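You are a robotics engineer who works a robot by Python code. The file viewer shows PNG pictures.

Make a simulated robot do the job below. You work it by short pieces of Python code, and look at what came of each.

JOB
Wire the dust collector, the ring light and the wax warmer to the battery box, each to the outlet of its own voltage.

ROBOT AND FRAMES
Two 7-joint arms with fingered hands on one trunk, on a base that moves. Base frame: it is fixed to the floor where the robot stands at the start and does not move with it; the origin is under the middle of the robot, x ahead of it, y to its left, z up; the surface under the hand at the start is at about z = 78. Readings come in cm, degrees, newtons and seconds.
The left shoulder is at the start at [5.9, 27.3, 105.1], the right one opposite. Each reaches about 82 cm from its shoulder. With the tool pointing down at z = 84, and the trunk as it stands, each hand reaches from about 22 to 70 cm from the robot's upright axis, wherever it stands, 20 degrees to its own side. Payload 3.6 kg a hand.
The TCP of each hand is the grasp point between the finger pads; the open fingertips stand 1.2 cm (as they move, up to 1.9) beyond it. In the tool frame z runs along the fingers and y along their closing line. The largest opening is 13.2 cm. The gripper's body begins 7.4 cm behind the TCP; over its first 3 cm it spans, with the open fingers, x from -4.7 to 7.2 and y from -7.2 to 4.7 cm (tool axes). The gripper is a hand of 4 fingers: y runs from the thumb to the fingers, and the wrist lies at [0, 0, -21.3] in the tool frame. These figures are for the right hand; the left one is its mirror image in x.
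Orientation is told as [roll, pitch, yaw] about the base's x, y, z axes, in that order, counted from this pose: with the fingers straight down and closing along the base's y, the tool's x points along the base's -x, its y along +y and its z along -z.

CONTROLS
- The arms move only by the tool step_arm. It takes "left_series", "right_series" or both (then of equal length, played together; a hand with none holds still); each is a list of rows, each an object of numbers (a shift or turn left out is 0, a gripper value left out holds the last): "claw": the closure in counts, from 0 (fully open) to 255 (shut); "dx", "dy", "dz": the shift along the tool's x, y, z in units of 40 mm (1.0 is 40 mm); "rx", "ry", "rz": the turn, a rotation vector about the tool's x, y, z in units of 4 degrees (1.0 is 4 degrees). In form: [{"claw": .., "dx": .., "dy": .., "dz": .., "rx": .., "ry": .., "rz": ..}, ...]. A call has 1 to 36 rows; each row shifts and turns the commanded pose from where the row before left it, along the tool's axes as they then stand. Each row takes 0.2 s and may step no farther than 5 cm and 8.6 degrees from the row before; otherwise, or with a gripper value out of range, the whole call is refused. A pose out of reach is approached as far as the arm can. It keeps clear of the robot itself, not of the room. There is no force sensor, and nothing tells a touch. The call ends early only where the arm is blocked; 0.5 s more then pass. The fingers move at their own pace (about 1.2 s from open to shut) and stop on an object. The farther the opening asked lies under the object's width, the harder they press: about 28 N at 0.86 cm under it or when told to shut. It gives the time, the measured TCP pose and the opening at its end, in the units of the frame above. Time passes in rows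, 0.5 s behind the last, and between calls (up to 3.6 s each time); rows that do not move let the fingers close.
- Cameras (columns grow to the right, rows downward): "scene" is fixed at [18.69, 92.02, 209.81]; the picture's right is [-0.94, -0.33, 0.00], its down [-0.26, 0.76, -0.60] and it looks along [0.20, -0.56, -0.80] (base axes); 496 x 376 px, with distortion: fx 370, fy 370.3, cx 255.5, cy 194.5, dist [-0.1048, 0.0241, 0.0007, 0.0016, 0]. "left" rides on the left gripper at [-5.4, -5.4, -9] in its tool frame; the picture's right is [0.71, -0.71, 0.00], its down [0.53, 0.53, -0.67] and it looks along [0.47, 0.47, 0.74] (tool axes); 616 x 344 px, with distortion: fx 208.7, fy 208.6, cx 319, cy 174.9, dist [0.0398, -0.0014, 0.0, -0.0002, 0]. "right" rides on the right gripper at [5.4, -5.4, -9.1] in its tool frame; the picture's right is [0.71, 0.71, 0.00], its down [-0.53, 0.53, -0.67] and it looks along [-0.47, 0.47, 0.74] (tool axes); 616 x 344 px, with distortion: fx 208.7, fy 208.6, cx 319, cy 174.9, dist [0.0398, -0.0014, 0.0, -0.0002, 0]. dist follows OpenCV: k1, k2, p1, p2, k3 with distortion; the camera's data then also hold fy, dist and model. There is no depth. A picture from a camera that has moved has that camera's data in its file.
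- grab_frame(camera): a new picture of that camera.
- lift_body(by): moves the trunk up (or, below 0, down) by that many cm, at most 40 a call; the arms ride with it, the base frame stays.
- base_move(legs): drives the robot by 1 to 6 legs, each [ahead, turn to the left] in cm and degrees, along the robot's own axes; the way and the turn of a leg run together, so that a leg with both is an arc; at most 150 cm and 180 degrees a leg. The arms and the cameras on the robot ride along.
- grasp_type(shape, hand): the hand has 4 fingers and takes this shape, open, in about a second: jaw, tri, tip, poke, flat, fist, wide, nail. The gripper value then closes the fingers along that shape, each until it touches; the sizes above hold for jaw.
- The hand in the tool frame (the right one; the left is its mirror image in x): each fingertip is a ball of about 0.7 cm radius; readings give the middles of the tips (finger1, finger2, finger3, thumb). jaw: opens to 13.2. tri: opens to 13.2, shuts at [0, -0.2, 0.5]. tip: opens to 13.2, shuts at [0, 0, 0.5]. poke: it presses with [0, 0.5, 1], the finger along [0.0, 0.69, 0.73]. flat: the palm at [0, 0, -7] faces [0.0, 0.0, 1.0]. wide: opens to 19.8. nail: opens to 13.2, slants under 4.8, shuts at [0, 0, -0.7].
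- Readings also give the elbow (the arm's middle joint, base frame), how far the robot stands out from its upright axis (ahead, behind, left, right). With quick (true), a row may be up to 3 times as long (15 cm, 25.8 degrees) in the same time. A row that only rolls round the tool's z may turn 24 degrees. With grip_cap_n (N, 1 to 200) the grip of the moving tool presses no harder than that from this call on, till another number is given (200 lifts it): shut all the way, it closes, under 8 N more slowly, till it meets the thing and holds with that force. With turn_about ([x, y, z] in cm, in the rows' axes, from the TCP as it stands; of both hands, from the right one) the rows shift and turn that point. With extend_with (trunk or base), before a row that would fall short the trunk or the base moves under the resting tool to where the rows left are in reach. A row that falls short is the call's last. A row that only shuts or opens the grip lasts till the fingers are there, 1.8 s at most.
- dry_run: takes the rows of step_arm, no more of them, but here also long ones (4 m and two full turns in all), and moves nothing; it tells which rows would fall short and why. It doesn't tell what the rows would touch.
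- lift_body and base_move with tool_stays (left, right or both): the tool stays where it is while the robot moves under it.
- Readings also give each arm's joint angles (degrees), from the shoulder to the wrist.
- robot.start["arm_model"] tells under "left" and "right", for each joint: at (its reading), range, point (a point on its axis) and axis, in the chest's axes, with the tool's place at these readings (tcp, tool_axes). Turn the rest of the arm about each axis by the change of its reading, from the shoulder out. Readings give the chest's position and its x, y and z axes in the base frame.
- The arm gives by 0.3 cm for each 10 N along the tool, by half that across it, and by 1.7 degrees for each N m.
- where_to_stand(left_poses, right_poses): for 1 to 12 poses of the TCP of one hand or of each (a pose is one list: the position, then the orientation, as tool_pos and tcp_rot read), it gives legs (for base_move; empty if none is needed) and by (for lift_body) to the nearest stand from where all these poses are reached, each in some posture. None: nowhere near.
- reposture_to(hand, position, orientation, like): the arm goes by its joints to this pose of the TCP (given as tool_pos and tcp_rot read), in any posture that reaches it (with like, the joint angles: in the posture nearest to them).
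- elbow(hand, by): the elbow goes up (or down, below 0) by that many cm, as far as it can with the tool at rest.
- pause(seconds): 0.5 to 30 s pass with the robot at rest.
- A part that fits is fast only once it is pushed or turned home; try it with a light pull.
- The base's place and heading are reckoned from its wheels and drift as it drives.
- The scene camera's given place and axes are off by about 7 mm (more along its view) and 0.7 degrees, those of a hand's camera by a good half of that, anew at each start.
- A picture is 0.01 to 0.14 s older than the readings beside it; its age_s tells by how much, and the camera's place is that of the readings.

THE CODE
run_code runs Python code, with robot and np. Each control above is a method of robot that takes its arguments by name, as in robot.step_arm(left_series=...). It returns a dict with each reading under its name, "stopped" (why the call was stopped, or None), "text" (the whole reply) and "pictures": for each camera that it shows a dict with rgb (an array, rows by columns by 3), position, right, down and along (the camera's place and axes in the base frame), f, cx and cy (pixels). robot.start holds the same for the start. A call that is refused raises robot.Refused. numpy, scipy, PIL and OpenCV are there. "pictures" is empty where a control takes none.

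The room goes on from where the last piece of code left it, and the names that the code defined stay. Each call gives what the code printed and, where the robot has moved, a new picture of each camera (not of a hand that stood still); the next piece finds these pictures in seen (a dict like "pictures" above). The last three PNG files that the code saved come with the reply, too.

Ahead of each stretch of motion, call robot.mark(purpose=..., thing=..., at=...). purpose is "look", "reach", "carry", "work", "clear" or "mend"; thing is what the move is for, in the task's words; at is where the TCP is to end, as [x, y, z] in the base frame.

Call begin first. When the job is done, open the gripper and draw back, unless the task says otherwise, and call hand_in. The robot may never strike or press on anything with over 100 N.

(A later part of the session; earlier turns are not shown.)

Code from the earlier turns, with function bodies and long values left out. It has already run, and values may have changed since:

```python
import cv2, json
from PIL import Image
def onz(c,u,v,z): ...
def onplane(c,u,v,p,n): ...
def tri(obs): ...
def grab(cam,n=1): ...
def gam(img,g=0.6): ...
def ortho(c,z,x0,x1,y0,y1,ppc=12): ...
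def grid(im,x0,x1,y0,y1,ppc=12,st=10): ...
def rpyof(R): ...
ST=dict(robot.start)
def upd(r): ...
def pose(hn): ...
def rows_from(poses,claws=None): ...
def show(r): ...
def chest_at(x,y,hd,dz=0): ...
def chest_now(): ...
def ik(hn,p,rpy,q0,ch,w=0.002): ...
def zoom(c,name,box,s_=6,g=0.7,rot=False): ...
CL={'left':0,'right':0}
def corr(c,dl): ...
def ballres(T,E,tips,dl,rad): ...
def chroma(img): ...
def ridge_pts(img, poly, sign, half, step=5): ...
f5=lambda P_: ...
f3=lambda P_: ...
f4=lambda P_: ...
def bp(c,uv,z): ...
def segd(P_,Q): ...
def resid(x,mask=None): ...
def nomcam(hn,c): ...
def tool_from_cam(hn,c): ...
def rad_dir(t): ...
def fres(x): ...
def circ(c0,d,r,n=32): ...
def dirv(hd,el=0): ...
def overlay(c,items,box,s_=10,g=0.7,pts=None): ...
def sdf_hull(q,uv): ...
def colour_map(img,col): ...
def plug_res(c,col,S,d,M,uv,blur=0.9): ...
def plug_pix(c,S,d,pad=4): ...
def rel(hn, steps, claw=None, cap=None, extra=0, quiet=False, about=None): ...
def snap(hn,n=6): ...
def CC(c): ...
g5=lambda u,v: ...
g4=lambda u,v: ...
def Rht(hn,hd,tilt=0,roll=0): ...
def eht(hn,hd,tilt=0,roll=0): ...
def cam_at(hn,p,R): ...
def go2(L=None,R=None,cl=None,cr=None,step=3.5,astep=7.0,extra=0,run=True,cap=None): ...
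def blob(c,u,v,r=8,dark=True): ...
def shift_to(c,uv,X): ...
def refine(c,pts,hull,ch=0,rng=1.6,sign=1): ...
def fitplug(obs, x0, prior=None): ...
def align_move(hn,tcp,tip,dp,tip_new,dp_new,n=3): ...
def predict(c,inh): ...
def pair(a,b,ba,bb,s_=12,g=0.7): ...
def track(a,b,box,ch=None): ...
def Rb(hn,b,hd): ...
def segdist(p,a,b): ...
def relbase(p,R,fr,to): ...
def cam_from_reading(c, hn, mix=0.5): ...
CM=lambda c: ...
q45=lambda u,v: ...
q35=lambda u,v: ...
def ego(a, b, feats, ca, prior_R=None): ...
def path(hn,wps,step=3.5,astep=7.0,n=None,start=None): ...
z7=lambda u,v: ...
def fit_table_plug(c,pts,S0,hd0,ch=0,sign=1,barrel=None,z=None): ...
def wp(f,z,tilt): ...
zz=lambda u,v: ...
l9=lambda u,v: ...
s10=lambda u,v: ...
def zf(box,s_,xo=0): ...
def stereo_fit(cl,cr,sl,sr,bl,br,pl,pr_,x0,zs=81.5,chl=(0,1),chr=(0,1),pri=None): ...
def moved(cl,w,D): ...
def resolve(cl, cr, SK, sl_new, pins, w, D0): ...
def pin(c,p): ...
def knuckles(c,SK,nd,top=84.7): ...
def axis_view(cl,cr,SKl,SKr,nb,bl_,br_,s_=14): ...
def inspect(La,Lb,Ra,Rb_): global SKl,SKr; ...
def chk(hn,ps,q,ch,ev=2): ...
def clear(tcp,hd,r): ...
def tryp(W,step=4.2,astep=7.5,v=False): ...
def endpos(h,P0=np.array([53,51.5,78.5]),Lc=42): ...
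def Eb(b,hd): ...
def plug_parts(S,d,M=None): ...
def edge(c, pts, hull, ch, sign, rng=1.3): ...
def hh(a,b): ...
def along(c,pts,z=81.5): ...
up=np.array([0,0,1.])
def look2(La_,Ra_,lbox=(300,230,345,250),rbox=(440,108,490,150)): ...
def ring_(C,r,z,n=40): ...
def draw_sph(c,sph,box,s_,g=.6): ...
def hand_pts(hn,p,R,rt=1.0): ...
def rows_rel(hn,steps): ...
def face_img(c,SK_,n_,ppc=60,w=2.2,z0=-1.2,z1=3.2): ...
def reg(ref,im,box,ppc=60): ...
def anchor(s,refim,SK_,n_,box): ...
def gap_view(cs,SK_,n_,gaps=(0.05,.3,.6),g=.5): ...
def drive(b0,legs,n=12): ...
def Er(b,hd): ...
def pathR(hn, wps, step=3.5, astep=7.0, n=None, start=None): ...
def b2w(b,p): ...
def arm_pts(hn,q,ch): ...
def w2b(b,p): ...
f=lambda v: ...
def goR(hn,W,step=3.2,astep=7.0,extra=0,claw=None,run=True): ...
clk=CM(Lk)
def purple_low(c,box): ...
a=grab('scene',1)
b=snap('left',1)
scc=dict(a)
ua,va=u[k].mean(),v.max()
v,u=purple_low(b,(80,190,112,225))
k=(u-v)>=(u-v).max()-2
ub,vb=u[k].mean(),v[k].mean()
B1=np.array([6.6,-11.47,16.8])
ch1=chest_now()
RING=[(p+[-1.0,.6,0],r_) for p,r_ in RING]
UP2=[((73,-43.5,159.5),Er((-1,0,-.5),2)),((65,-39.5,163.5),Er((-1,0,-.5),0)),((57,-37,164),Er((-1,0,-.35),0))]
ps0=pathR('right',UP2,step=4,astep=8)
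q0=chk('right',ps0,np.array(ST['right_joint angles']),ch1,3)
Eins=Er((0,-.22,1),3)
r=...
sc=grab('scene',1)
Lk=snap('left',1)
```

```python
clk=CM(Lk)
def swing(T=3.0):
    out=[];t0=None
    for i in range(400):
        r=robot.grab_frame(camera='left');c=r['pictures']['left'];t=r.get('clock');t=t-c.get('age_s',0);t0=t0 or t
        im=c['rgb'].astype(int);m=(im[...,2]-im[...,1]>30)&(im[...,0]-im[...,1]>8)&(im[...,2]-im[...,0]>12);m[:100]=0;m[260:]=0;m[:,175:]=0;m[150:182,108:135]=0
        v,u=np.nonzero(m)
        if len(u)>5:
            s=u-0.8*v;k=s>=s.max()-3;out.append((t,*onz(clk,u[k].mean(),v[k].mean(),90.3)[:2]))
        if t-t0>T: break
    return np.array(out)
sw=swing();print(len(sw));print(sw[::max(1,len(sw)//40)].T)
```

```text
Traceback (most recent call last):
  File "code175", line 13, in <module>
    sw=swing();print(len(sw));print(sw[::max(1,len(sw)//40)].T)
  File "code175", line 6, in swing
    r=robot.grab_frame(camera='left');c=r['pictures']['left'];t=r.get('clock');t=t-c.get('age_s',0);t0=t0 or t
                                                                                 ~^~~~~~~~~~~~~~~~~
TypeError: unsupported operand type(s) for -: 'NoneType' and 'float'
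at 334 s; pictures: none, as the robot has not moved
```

```python
r=robot.grab_frame(camera='left');print({k:v for k,v in r.items() if k!='pictures'},{k:v for k,v in r['pictures']['left'].items() if k!='rgb'})
def low(c):
    im=c['rgb'].astype(int);m=(im[...,2]-im[...,1]>30)&(im[...,0]-im[...,1]>8)&(im[...,2]-im[...,0]>12);m[:100]=0;m[260:]=0;m[:,175:]=0;m[150:182,108:135]=0
    v,u=np.nonzero(m)
    if len(u)<5: return np.array([np.nan]*2)
    s=u-0.8*v;k=s>=s.max()-3;return onz(clk,u[k].mean(),v[k].mean(),90.3)[:2]
out=[]
for i in range(30):
    r=robot.grab_frame(camera='left');out.append(low(r['pictures']['left']))
print(np.array(out).T,r['text'][:200])
```

```text
{'stopped': None, 'text': 'taken', 'taken': ''} {'position': array([  6.33,   7.4 , 120.89]), 'right': array([-0.31,  0.95, -0.  ]), 'down': array([0.71, 0.23, 0.67]), 'along': array([ 0.64,  0.21, -0.74]), 'f': 208.7, 'cx': 319.0, 'cy': 174.9, 'fy': 208.6, 'dist': array([ 0.04, -0.  ,  0.  , -0.  ,  0.  ]), 'model': 'radial', 'age_s': 0.051}
[[ 52.49  52.55  52.59  52.59  52.55  52.55  52.55  52.55  52.55  52.55  52.55  52.55  52.55  52.55  52.55  52.55  52.55  52.51  52.55  52.51  52.55  52.55
   52.55  52.55  52.55  52.55  52.55  52.51  52.51  52.55]
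 [-32.05 -32.   -32.02 -32.02 -32.   -32.   -32.   -32.   -32.   -32.   -32.   -32.   -32.02 -32.   -32.   -32.   -32.   -32.   -32.   -32.   -32.   -32.
  -32.   -32.   -32.   -32.   -32.   -32.   -32.   -32.  ]] taken
at 336 s; pictures: none, as the robot has not moved
```

```python
out=[]
for i in range(5):
    out.append(np.r_[ST['clock'],low(robot.grab_frame(camera='left')['pictures']['left'])])
    if i<4: upd(robot.pause(seconds=0.5))
print(np.array(out))
```

```text
[[330.    52.31 -31.85]
 [338.9   52.3  -31.9 ]
 [339.4   52.21 -31.88]
 [340.    52.16 -31.73]
 [340.5   52.22 -31.83]]
at 341 s; pictures: scene
```

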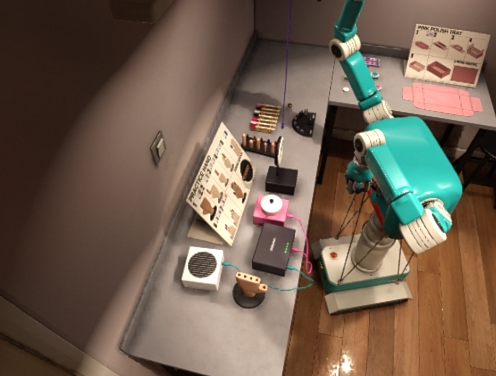

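```python
sc=grab('scene',8);Lk=snap('left',10);clk=CM(Lk)
Image.fromarray(grid(gam(ortho(clk,78.3,25,70,-60,5,14),.6),25,70,-60,5,14,5)).save('r.png')
Image.fromarray(np.hstack([overlay(sc,[],(265,105,305,145),12),overlay(Lk,[],(40,150,120,230),6)])).save('l.png')
zoom(Lk,'s.png',(150,80,420,210),5,.55)
```

```text
at 343 s; pictures: r.png, l.png, s.png
```

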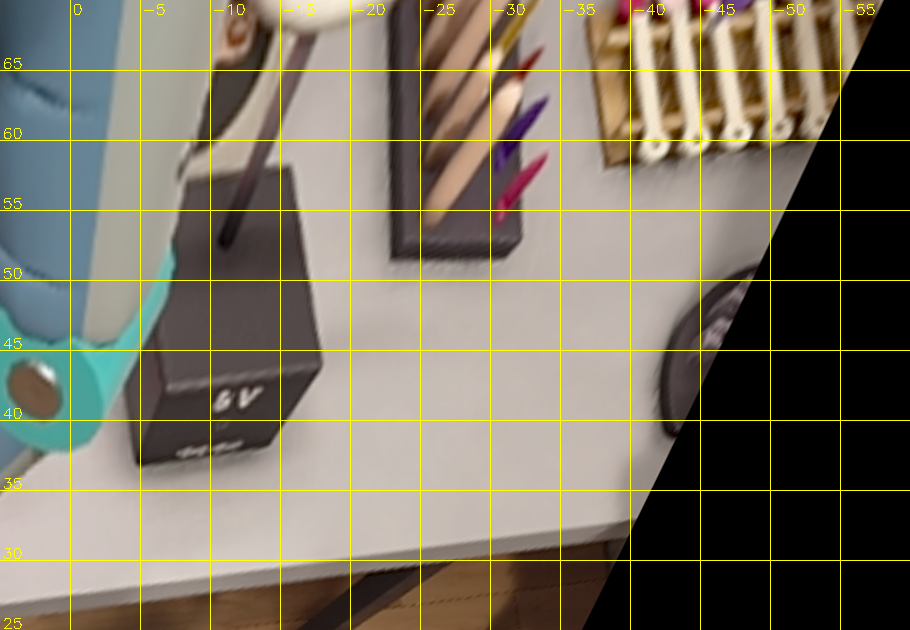

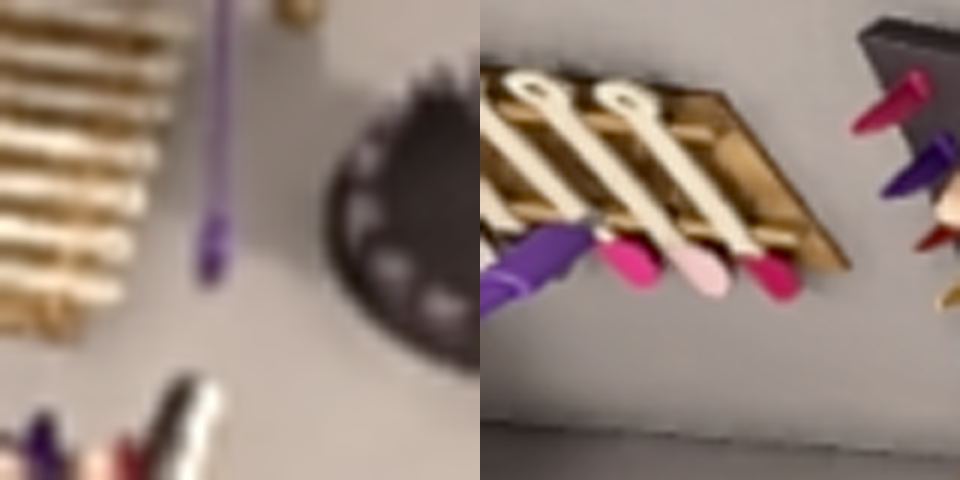

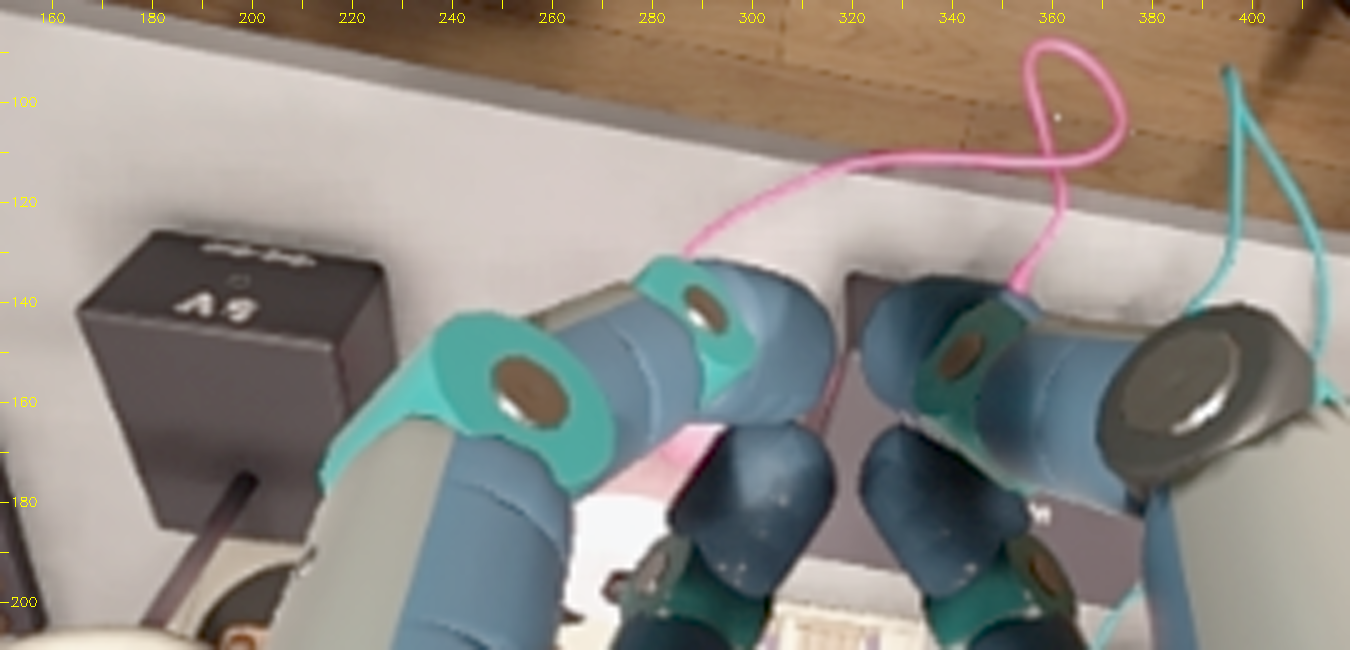

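```python
scc=dict(sc);scc['position']=np.array(sc['position'])+[1.6,-.2,-.7]
print('plug front',tri([(scc,282,128.3),(clk,57.5,187.5)]),pose('right')[0])
Z=zf((150,80,420,210),5)
SKr=onz(clk,*Z([(239,281)])[0],81.45);print('ring socket',SKr)
print('ring base',[onz(clk,*p,78.1) for p in Z([(152,230),(384,264)])],'battery',[onz(clk,*p,78.1) for p in Z([(847,272),(975,281)])],onz(clk,*Z([(848,348)])[0],84.7))
print('pink relief end',onz(clk,*Z([(1020,275)])[0],81.45))
print('pink cord',[tri([(scc,a,b),(clk,*Z([p])[0])]) for (a,b),p in[((305,231),(860,160)),((311,268),(1050,42))]])
zoom(sc,'s.png',(260,200,340,300),9)
```

```text
plug front (array([ 50.  , -30.14,  91.35]), [0.17, 0.17]) [ 48.42 -31.84 163.82]
ring socket [37.27 -9.5  81.45]
ring base [array([ 38.33, -14.38,  78.1 ]), array([36.83, -4.72, 78.1 ])] battery [array([30.46, 15.61, 78.1 ]), array([29.04, 21.47, 78.1 ])] [30.17 15.53 84.7 ]
pink relief end [26.39 22.1  81.45]
pink cord [(array([25.46, 13.44, 80.6 ]), [1.49, 1.49]), (array([20.36, 22.34, 70.03]), [0.09, 0.09])]
at 343 s; pictures: s.png
```

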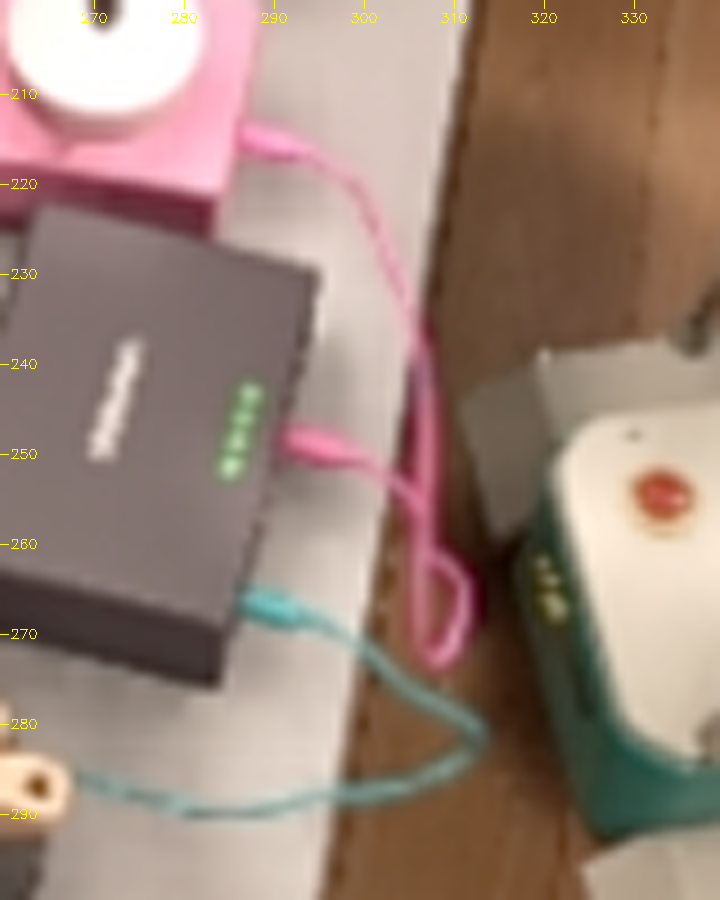

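```python
def go2R(L=None,R=None,cl=None,cr=None,step=3.5,astep=7.0,extra=0,run=True):
    W={k:v for k,v in(('left',L),('right',R)) if v}
    n=max(len(pathR(k,v,step,astep))-1 for k,v in W.items());kw={};newc={};PS={};assert n+extra<=36,n
    for k,v in W.items():
        ps=pathR(k,v,step,astep,n=n);c=cl if k=='left' else cr;cs=None;PS[k]=ps
        if c is not None: cs=[CL[k]+(c-CL[k])*min(1,i/max(1,n-2)) for i in range(n+1)];newc[k]=c
        kw[k+'_series']=rows_from(ps,cs)+[{} for _ in range(extra)]
    d=robot.dry_run(**kw)
    if 'every row is in reach' not in d['text'] or not run:
        print(n,'DRY:',d['text']);return PS
    CL.update(newc);r=upd(robot.step_arm(**kw));show(r);return r
SKb=np.array([29.9,18.2,81.45]);Eins=Er((0,-.22,1),0)
D1=[((42,-33.3,157),Er((-1,-.05,-.2),3)),((40.7,-32,152),Er((-1,-.1,-.1),0)),((39,-26,148),Er((-.95,-.25,0),0)),((34.5,-14,140),Er((-.75,-.5,.15),0)),((31,-5,130.5),Er((-.5,-.6,.45),0))]
D2=[((27.3,5,120.5),Er((-.35,-.55,.7),0)),((24.5,13,110.5),Er((-.2,-.45,1),0)),((23,17.2,97),Er((-.05,-.28,1),0)),((23,17.6,82.3),Eins)]
WL=[((18,25,104),eht('left',-20,22)),((25,33.4,91.3),eht('left',-42,45))]
ch2=chest_now();q=chk('right',pathR('right',D1+D2),np.array(ST['right_joint angles']),ch2,4);chk('left',pathR('left',WL),np.array(ST['left_joint angles']),ch2,3)
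PS=go2R(L=WL,R=D1+D2,run=False,step=3.8)
```

```text
0 [ 48.4 -31.8 163.8] [143.  67. -46.  66.  38. -77. -21.] 0.0 [ 31. -45. 129.]
4 [ 41.3 -32.9 154.6] [ 145.   73.  -49.   91.   42. -106.   -7.] 0.0 [ 31. -49. 129.]
8 [ 38.1 -23.3 146.2] [ 139.   70.  -45.  102.   60. -111.   27.] 0.0 [ 32. -47. 128.]
12 [ 33.9 -12.5 138.7] [ 134.   62.  -42.  108.   72. -106.   55.] 0.0 [ 34. -42. 128.]
16 [ 30.7  -4.1 129.6] [ 127.   52.  -42.  106.   85. -101.   71.] 0.0 [ 36. -36. 126.]
20 [ 27.2   5.3 120.1] [124.  35. -49.  97.  87. -98.  77.] 0.0 [ 36. -27. 123.]
24 [ 24.3  13.5 109.5] [119.  18. -55.  80.  90. -94.  74.] 0.0 [ 33. -19. 118.]
28 [23.  17.2 96.4] [109.   8. -62.  72.  88. -88.  72.] 0.0 [ 33. -15. 111.]
32 [23.  17.6 83.5] [ 98.   3. -71.  71.  82. -80.  71.] 0.0 [ 33. -14. 104.]
33 [23.  17.6 82.3] [ 97.   3. -72.  71.  81. -79.  71.] 0.0 [ 33. -14. 103.]
0 [ 13.6  10.  111.8] [136.  63. -78. 111. 138. -98.  25.] 0.0 [ -5.  31. 127.]
3 [ 14.7  16.1 109.9] [132.  74. -80. 116. 130. -93.   1.] 0.0 [-10.  35. 124.]
6 [ 17.   22.9 105.7] [123.  86. -84. 119. 121. -80. -28.] 0.0 [-15.  38. 120.]
9 [20.5 28.9 99.5] [110.  93. -89. 116. 121. -61. -62.] 0.0 [-18.  39. 116.]
12 [24.5 33.  92.3] [  95.   88.  -92.  101.  140.  -48. -101.] 0.0 [-15.  40. 113.]
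13 [25.  33.4 91.3] [  93.   87.  -92.   99.  143.  -48. -106.] 0.0 [-14.  41. 112.]
31 DRY: every row is in reach
left fingertips at the last pose, as now bent (base frame): [[24.2, 32.8, 90.3], [25.1, 32.0, 91.5], [26.2, 33.3, 91.4], [25.4, 34.1, 90.3]]
right fingertips at the last pose, as now bent (base frame): [[22.8, 18.0, 82.3], [23.6, 18.3, 82.2], [23.7, 17.1, 81.9], [22.7, 17.4, 82.1]]
at 345 s; pictures: scene
```

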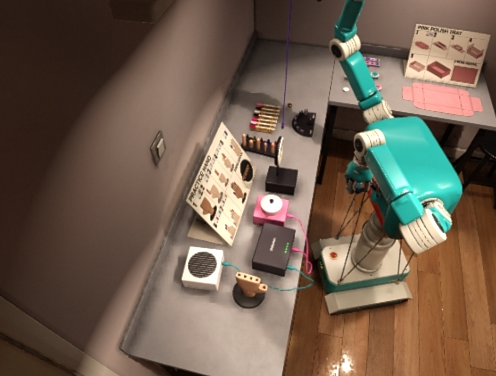

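```python
robot.mark(purpose='carry',thing='purple cable plug to the battery box 5 V outlet',at=[23,17.6,82.3])
r=go2R(L=WL,R=D1,step=2.3)
sc=grab('scene',4);scc=dict(sc);scc['position']=np.array(sc['position'])+[1.6,-.2,-.7]
Image.fromarray(grid(ortho(scc,78.6,20,65,-55,25,14),20,65,-55,25,14,5)).save('s.png')
```

```text
stopped None t 350.2
left [24.93, 33.19, 91.11] [35.5, 30.3, -167.6] w 1.06 q [79.0, 86.1, -73.8, 99.3, 135.2, -51.8, -100.5] el [-15.01, 41.05, 108.95]
right [30.77, -5.14, 130.58] [59.9, 4.8, -42.4] w 0.69 q [131.4, 56.1, -47.0, 105.8, 87.9, -96.5, 70.0] el [35.1, -38.79, 126.89]
at 350 s; pictures: scene, right, left, s.png
```

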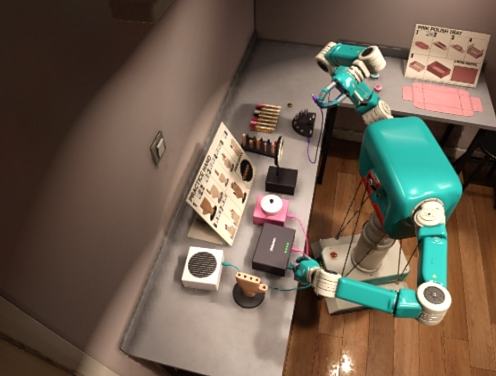

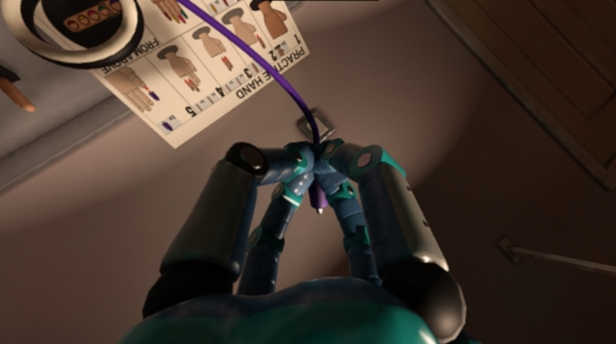

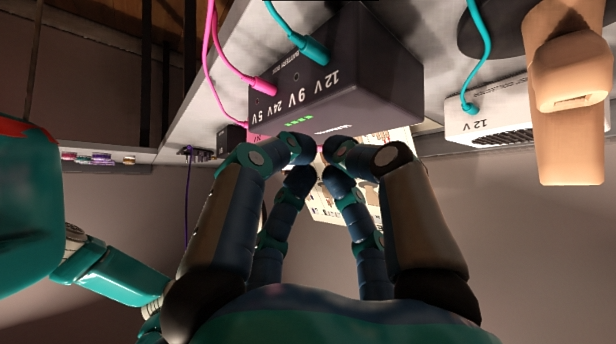

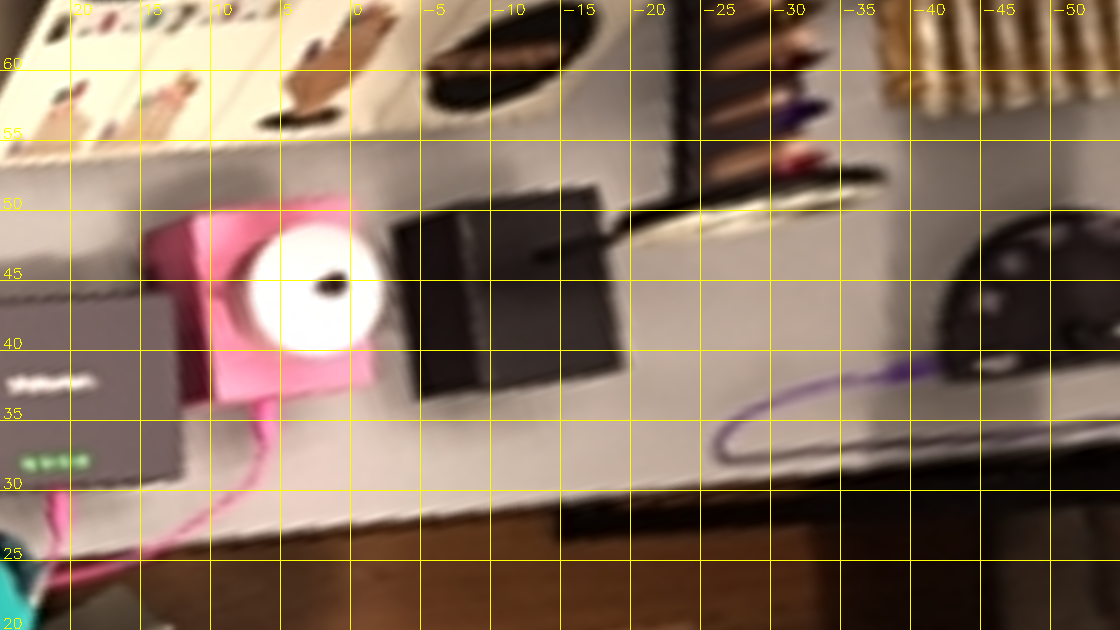

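```python
sc=grab('scene',12);scc=dict(sc);scc['position']=np.array(sc['position'])+[1.6,-.2,-.7]
Lk=snap('left',10)
Image.fromarray(np.hstack([overlay(sc,[],(285,85,335,175),10),overlay(Lk,[],(165,135,215,225),10,.55)])).save('s.png')
im=sc['rgb'].astype(float);pu=(im[...,2]+im[...,0])/2-im[...,1]
P0=np.array([38.2,-37.5,78.4]);H=pose('right')[0]+[-.5,-.5,0];n_=np.cross(H-P0,up);n_/=np.linalg.norm(n_)
for v in range(108,160,8):
    u=310+np.argmax(-im[v,310:320,1]+0);print(v,u,onplane(scc,u,v,P0,n_))
```

```text
108 319 [ 33.39 -18.16 117.81]
116 310 [ 40.41 -46.39  88.31]
124 310 [ 39.04 -40.87  88.28]
132 312 [ 35.78 -27.79  95.92]
140 318 [ 30.31  -5.79 113.6 ]
148 316 [ 30.63  -7.08 108.03]
156 319 [ 28.02   3.39 115.31]
at 353 s; pictures: s.png
```

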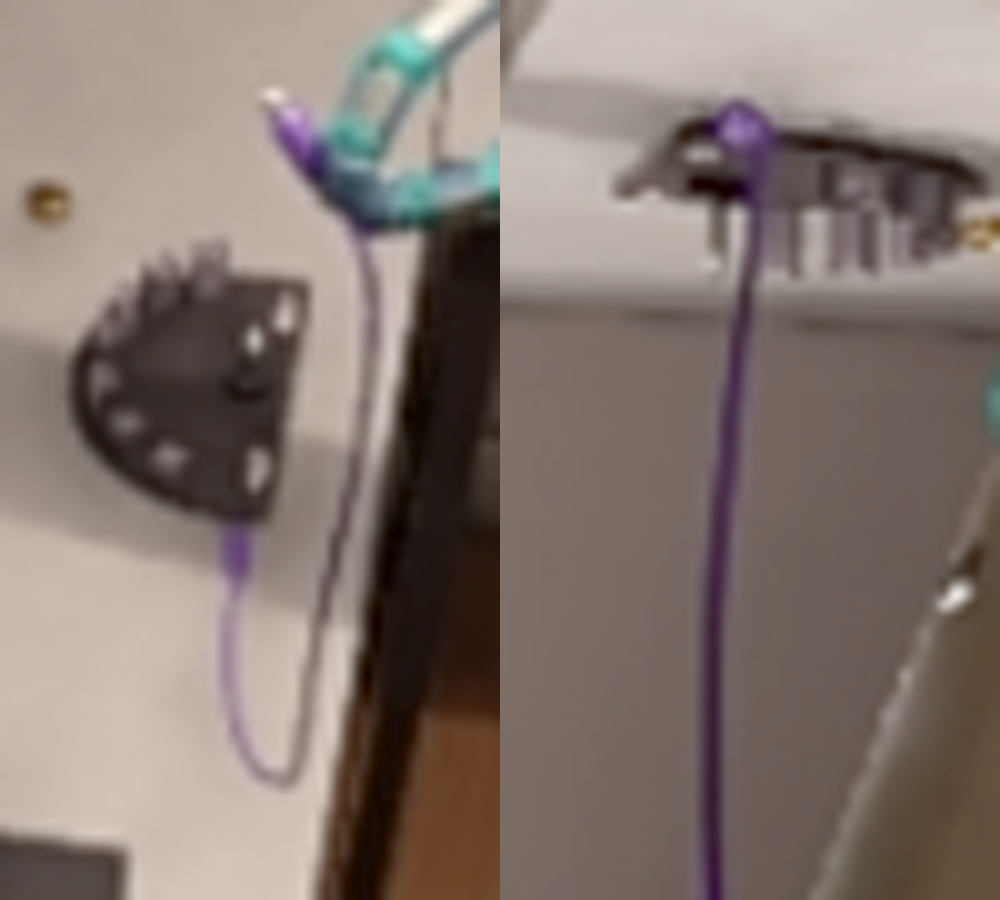

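```python
D2=[((30.3,8.5,121),Er((-.35,-.55,.7),0)),((28.3,15.5,111),Er((-.25,-.45,1),0)),((25.3,17.6,96),Er((-.1,-.28,1),0)),((23.2,17.7,86),Eins),((23,17.7,82.3),Eins)]
q=np.array(ST['right_joint angles']);mr=[]
for p,R in pathR('right',D2):
    q,e,el=ik('right',p,rpyof(R),q,ch2);mr.append(hh(RING[::2],arm_pts('right',q,ch2))[0])
print(np.array(mr))
if min(mr)>3: r=go2R(R=D2,step=2.6)
sc=grab('scene',4);scc=dict(sc);scc['position']=np.array(sc['position'])+[1.6,-.2,-.7]
La=snap('left',10);Ra=snap('right',10)
Image.fromarray(pair(Ra,La,(290,176,340,236),(215,70,285,130),12,.5)).save('l.png')
```

```text
[25.48 25.01 24.05 23.12 22.27 20.43 18.59 16.96 15.55 14.25 12.83 11.44 10.12  8.88  7.72  6.75  6.09  5.76  5.71  5.7 ]
stopped None t 360.3
left [24.99, 33.4, 91.17] [35.3, 30.1, -167.5] w 1.06 q [79.6, 86.1, -74.9, 99.1, 135.6, -51.6, -100.8] el [-14.97, 41.29, 109.81]
right [23.46, 17.75, 82.13] [9.1, 8.2, -44.3] w 0.69 q [100.0, 3.6, -76.0, 70.0, 85.6, -75.8, 70.5] el [32.28, -13.91, 104.85]
at 361 s; pictures: scene, right, l.png
```

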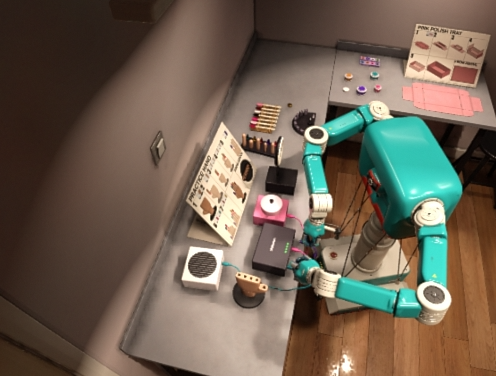

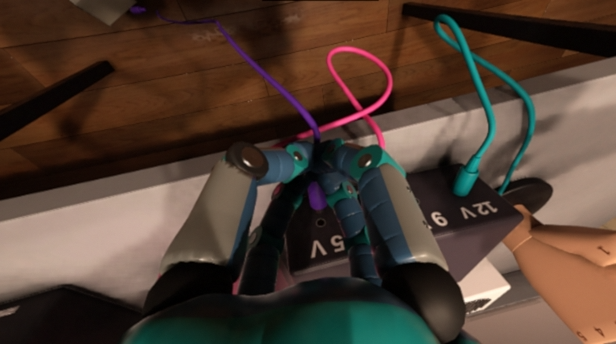

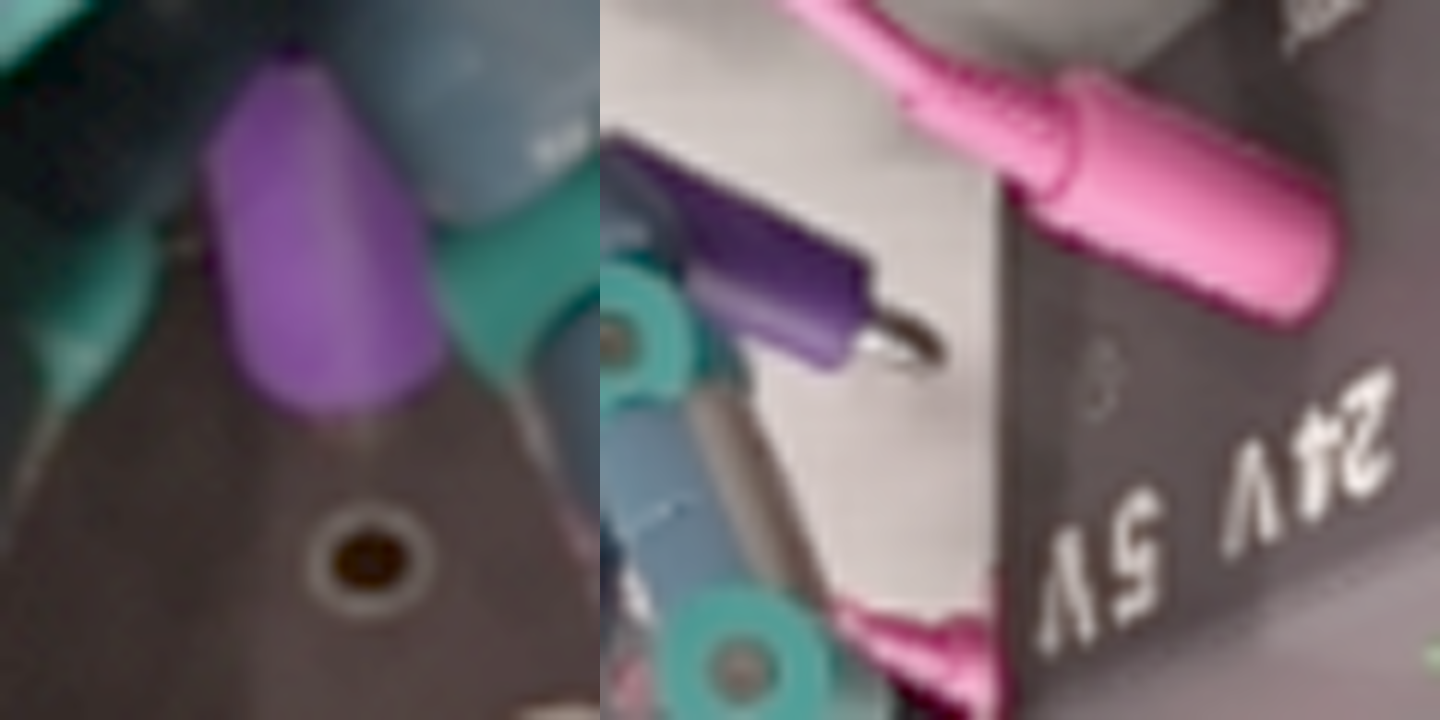

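```python
Ra=snap('right',3);La=snap('left',3);sc=grab('scene',6)
Image.fromarray(cv2.resize(gam(Ra['rgb'],.5),None,fx=2.4,fy=2.4,interpolation=cv2.INTER_CUBIC)).save('r.png')
Image.fromarray(cv2.resize(gam(La['rgb'],.5),None,fx=2.4,fy=2.4,interpolation=cv2.INTER_CUBIC)).save('l.png')
zoom(sc,'s.png',(280,190,420,330),8,.55)
```

```text
at 365 s; pictures: r.png, l.png, s.png
```

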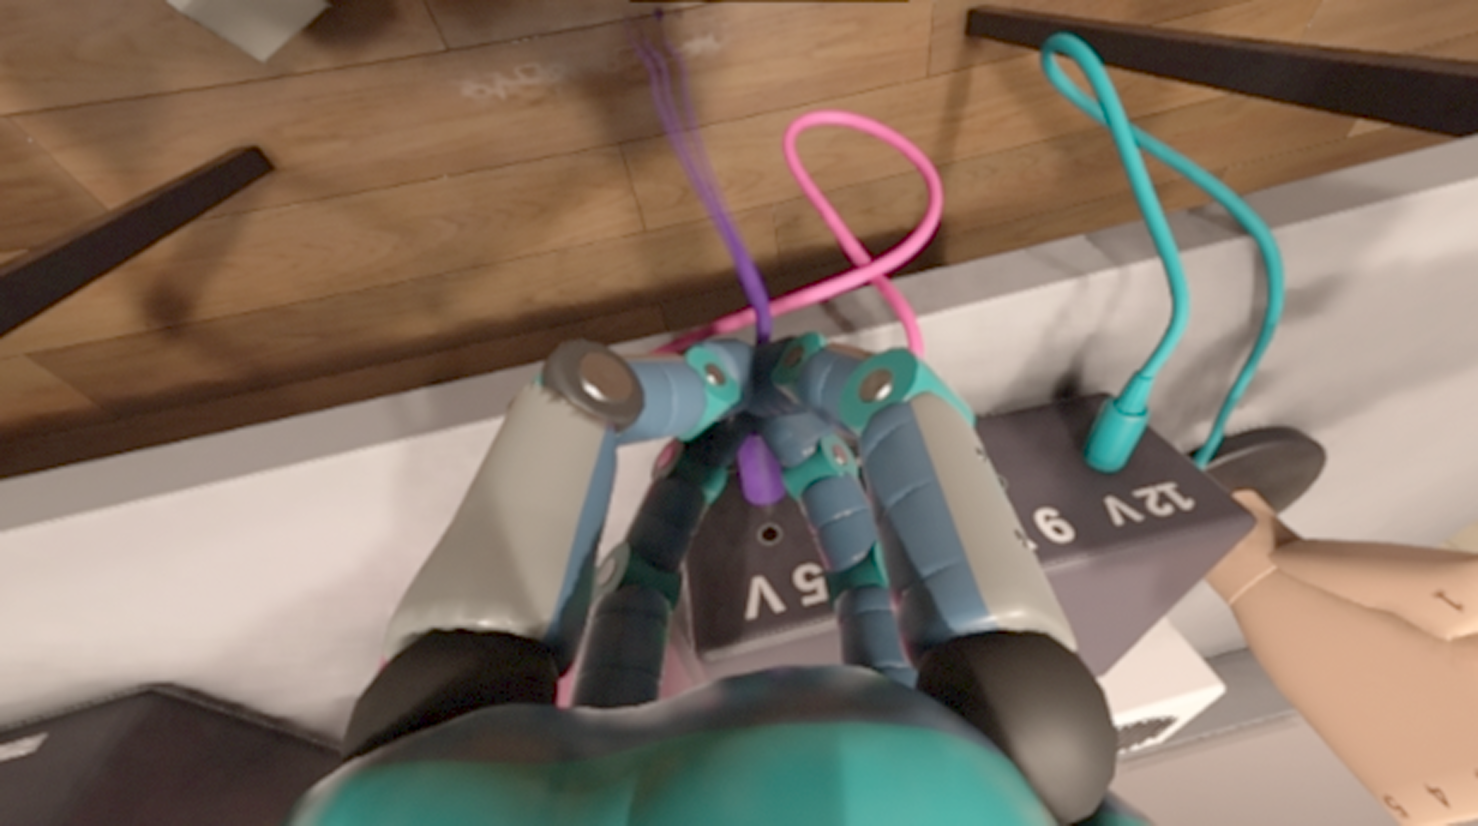

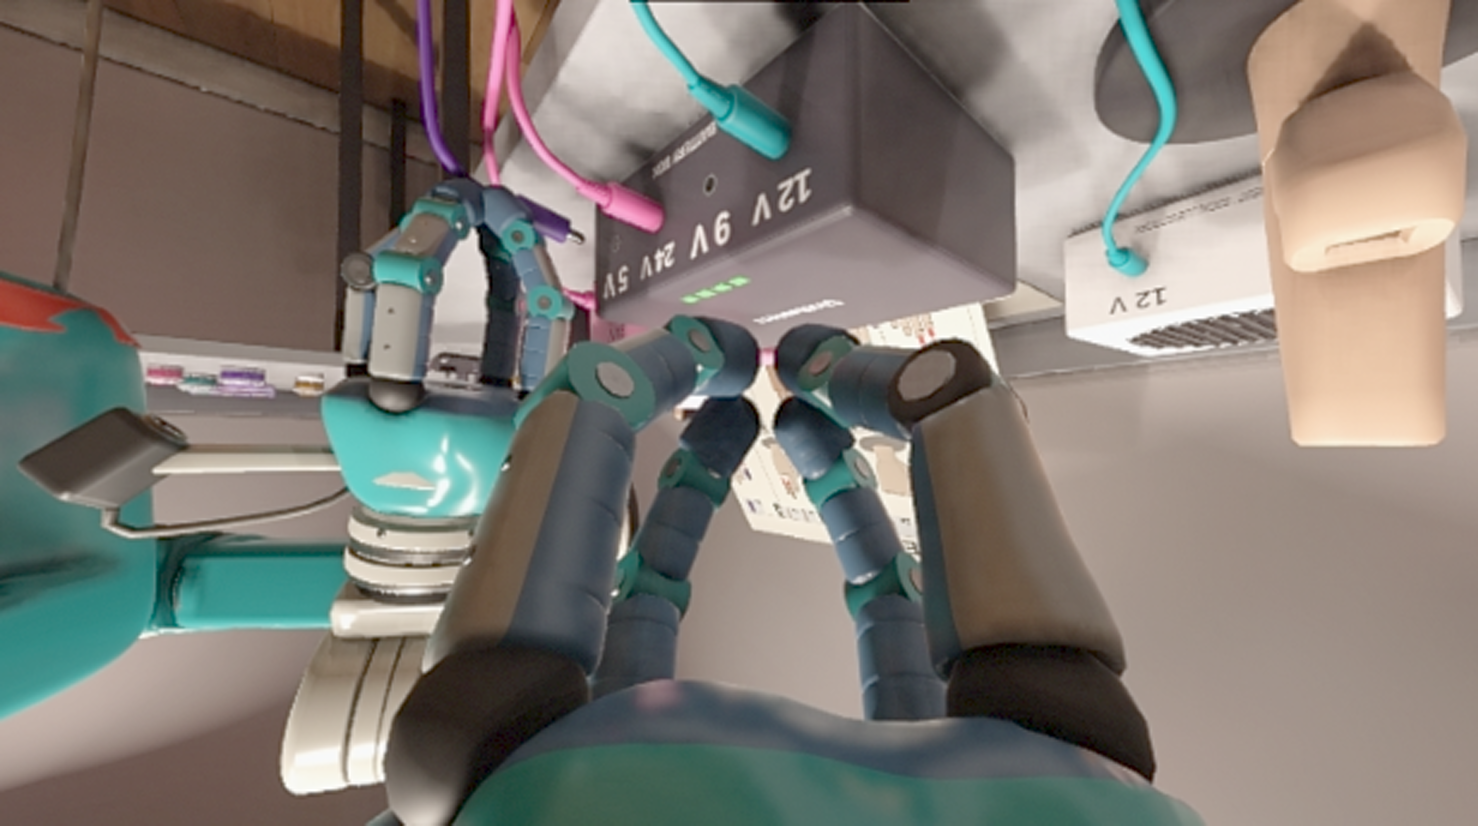

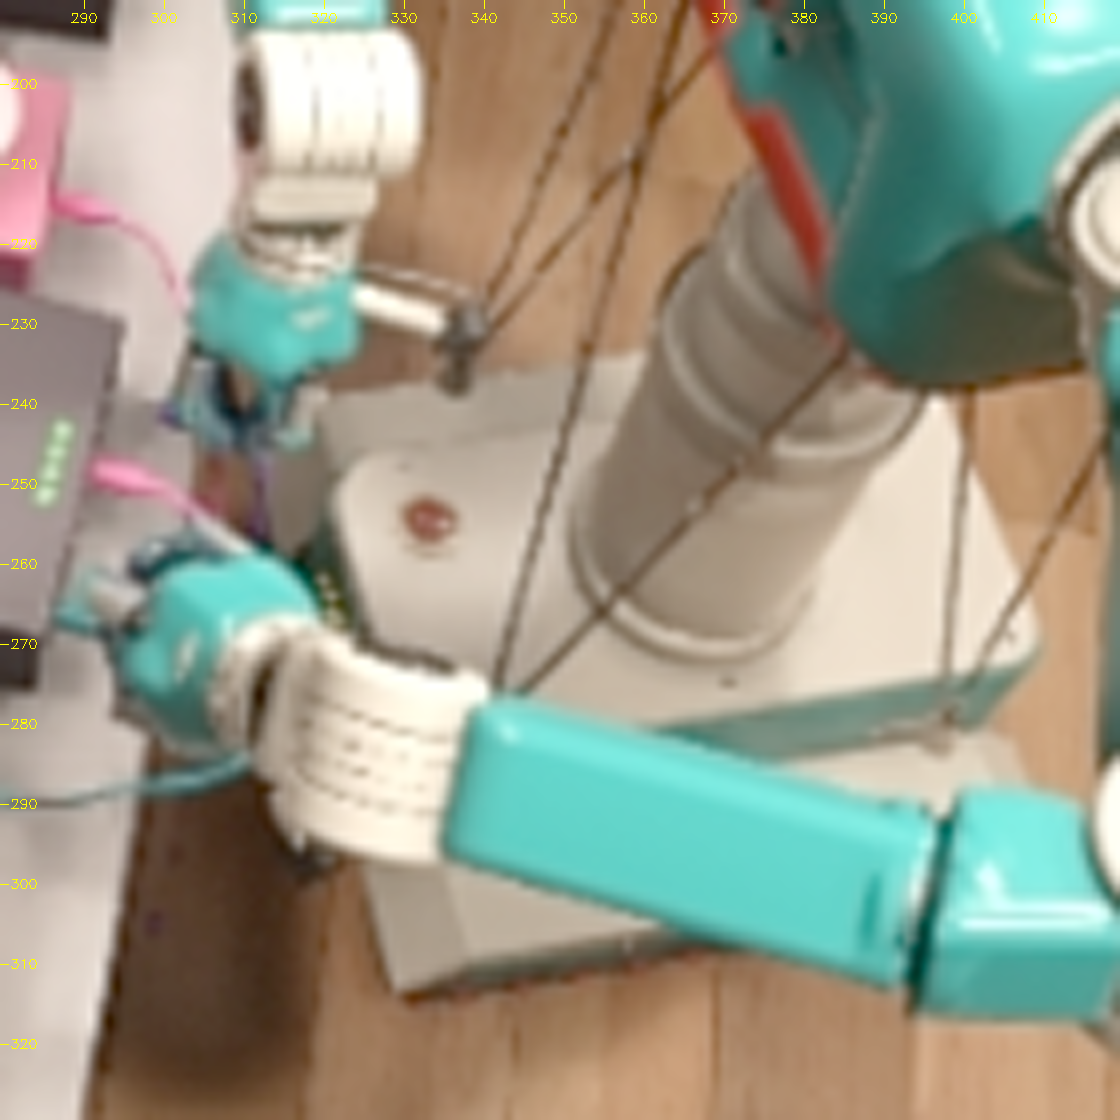

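```python
La=snap('left',10);Ra=snap('right',10)
Image.fromarray(pair(Ra,La,(290,176,340,236),(205,70,275,130),12,.5)).save('l.png')
zoom(Ra,'r.png',(260,200,400,300),8,.5)
```

```text
at 369 s; pictures: l.png, r.png
```

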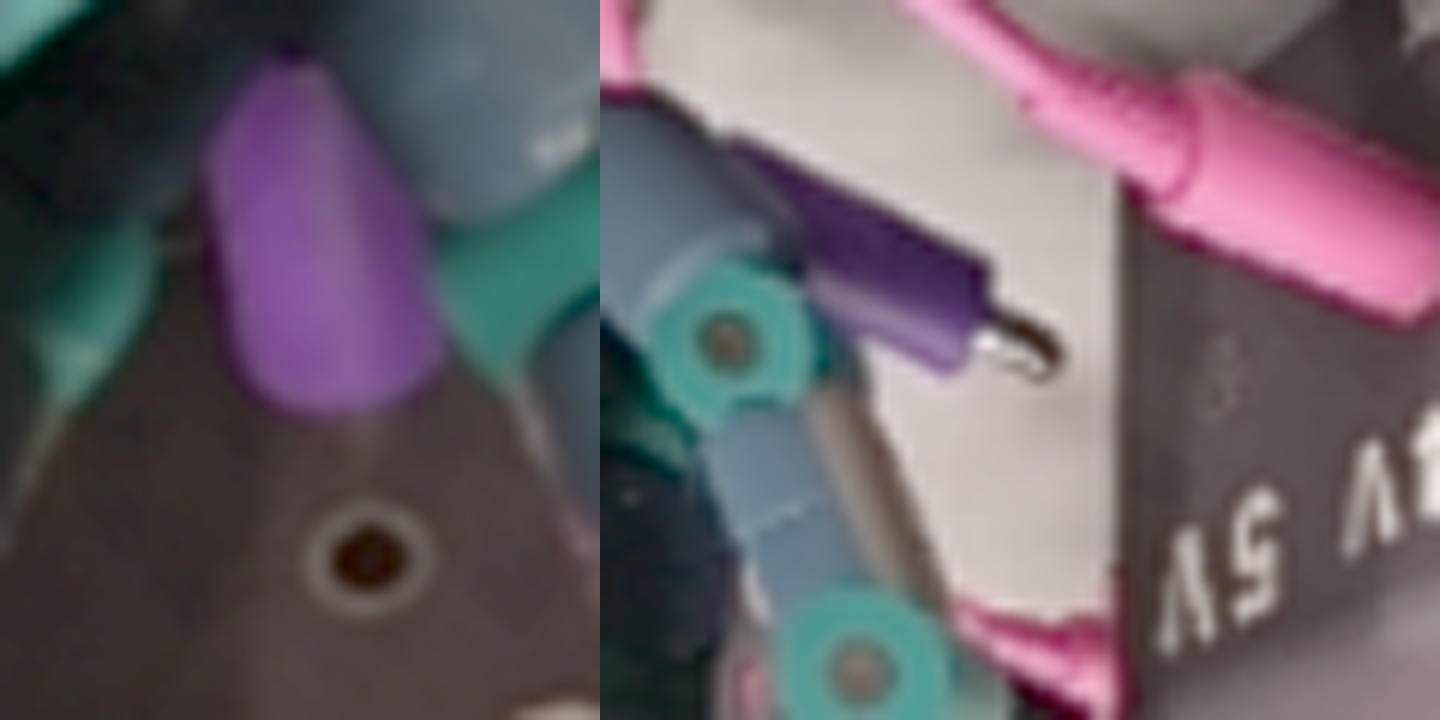

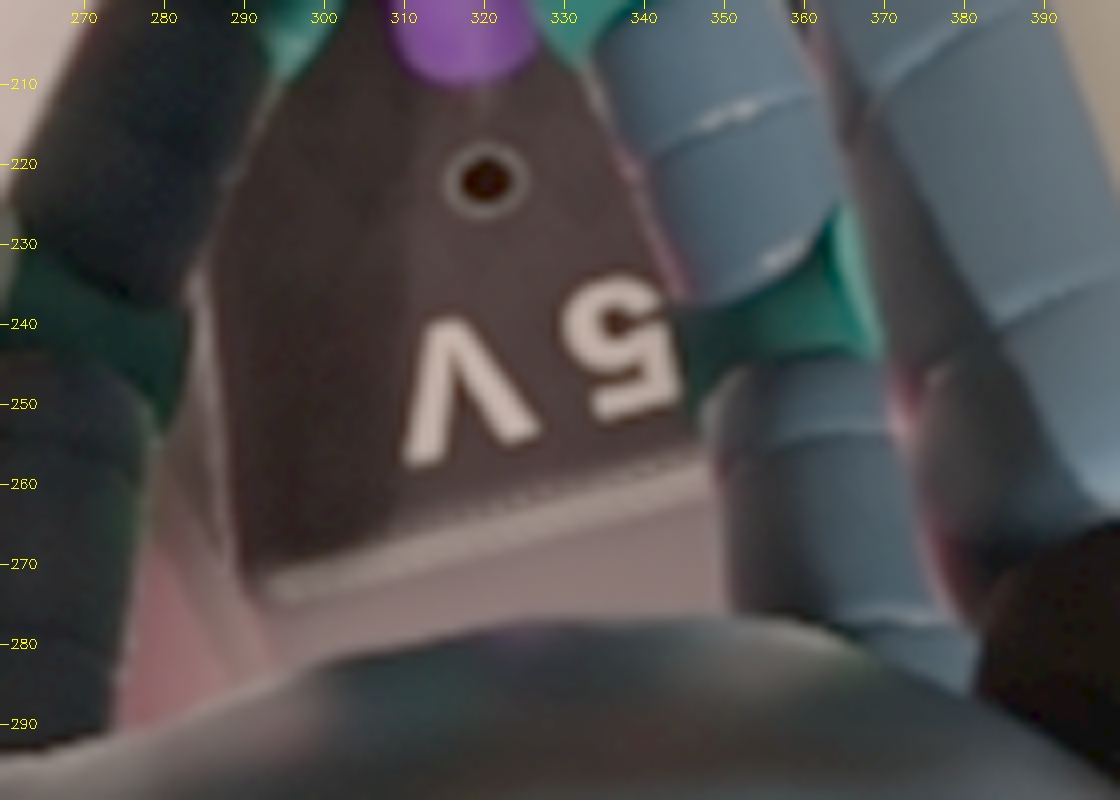

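```python
cI,cO=CM(Ra),CM(La);ZI=zf((290,176,340,236),12);ZO=zf((205,70,275,130),12,600)
sI=ZI([(369,559)])[0];sO=ZO([(1221,381)])[0]
print(tri([(cI,*sI),(cO,*sO)]))
SK=onz(cI,*sI,81.45);cO2,e=shift_to(cO,sO,SK);print(SK,e)
x=np.r_[25.1,17.9,81.6,8,8]
bI=ZI([(208,170),(218,270),(236,370),(428,240),(440,300),(446,345),(280,413),(340,418),(410,396)])
bO=ZO([(745,139),(820,178),(900,219),(975,258),(870,340),(905,358),(940,375),(988,275),(968,362)]);pO=ZO([(1020,312),(1050,327),(1065,353),(1040,383),(1005,370),(985,360)])
xx,sd,fu=fitplug([(cI,0,bI,.4),(cO2,0,bO,.3),(cO2,2,pO,.3)],x);print(xx,sd,np.round(fu,1),'tip',xx[:3]+3.1*dirv(xx[3],xx[4]),cI['tcp'][0])
Z=zf((260,200,400,300),8);a_,b_=[onz(cI,*p,84.6) for p in Z([(270,585),(700,475)])];print('face normal',np.degrees(np.arctan2(*(b_-a_)[1::-1]))-90,a_,b_)
a_,b_=[onz(cO,*p,84.65) for p in [(252,123.5),(354,86)]];print('face normal',np.degrees(np.arctan2(*(b_-a_)[1::-1]))-90,a_,b_)
Image.fromarray(np.hstack([overlay(cI,[(xx[:3],dirv(xx[3],xx[4]))],(290,176,340,236),12,.5,pts=[SK]),overlay(cO2,[(xx[:3],dirv(xx[3],xx[4]))],(205,70,275,130),12,.5,pts=[SK,np.array([SK,SK-6*dirv(3.5)])])])).save('l.png')
```

```text
(array([29.99, 18.24, 81.59]), [0.04, 0.04])
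[30.13 18.26 81.45] [ 0.07  0.1  -0.13]
[25.46 17.85 81.21  6.22 11.52] [0.04 0.05 0.04 1.8  1.33] [-0.2  2.4  3.5  0.5  0.8  1.1  2.5  1.6  1.7  1.9  0.1 -0.  -0.3 -0.5 -0.1  0.  -2.9 -1.7  0.7  0.7 -0.8 -0.6 -0.3 -0.4] tip [28.48 18.18 81.83] [23.44 17.73 82.24]
face normal 3.7707184392939297 [30.83 15.63 84.6 ] [30.57 19.52 84.6 ]
face normal -0.7528400162364051 [29.26 18.59 84.65] [29.44 32.75 84.65]
at 369 s; pictures: l.png
```

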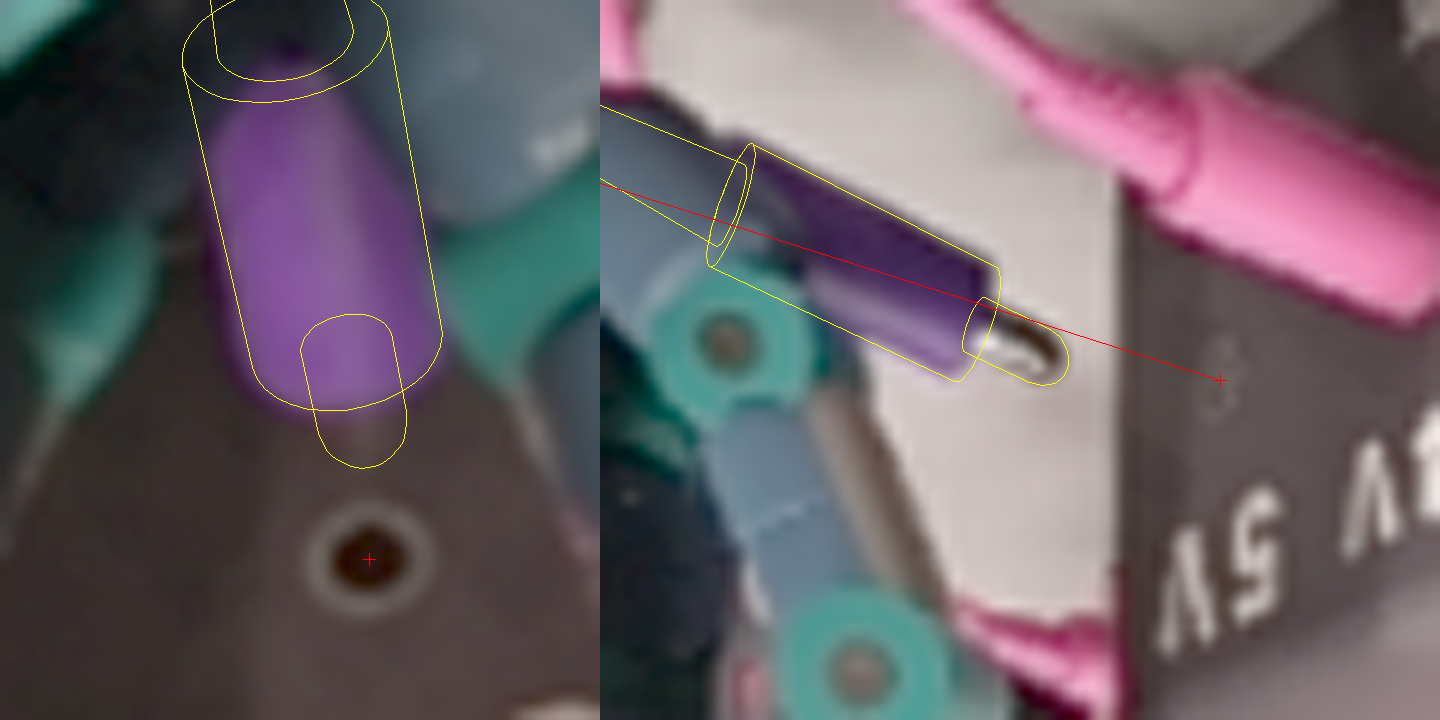

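```python
nd=dirv(3.6);lt=np.cross(up,nd);dp=dirv(6.2,11.3);tip=np.array([28.46,18.18,81.83])
p0,R0=cI['tcp'];inh=(R0.T@(tip-3.1*dp-p0),R0.T@dp);print(inh)
st=align_move('right',p0,tip,dp,SK-0.3*nd,dirv(5.7,4.3),3)
robot.mark(purpose='work',thing='purple plug into the battery box 5 V outlet',at=[float(v) for v in p0+sum(s[0] for s in st)])
r=rel('right',st,extra=1)
Lb=snap('left',10);Rb1=snap('right',10)
c=CM(Rb1);S_,d_=predict(c,inh);print(c['tcp'][0],S_+3.1*d_,d_);knuckles(c,SK,nd)
Image.fromarray(np.hstack([overlay(c,[(S_,d_)],(290,176,340,236),12,.5,pts=[SK]),overlay(dict(cO2,rgb=Lb['rgb']),[(S_,d_)],(205,70,275,130),12,.5,pts=[SK])])).save('l.png')
Image.fromarray(pair(Rb1,Lb,(298,192,338,232),(228,80,268,120),16,.5)).save('r.png')
```

```text
(array([-1.47,  1.33,  1.04]), array([-0.59,  0.79, -0.16]))
move [1.45 0.12 0.23] [-0.66  6.97 -0.49]
stopped None t 369.5 right [25.02, 17.71, 82.36] [3.3, 13.1, -45.8] w 0.69 [[0.38, -0.02, 0.22], [0.03, 0.81, 0.4], [-0.89, -0.06, 0.4], [0.0, -0.55, 0.3]]
[25.04 17.73 82.47] [29.97 18.14 81.41] [0.99 0.1  0.07]
knuckle: to face 1.83, over top 1.10
knuckle: to face 2.34, over top 0.01
at 370 s; pictures: scene, right, l.png, r.png
```

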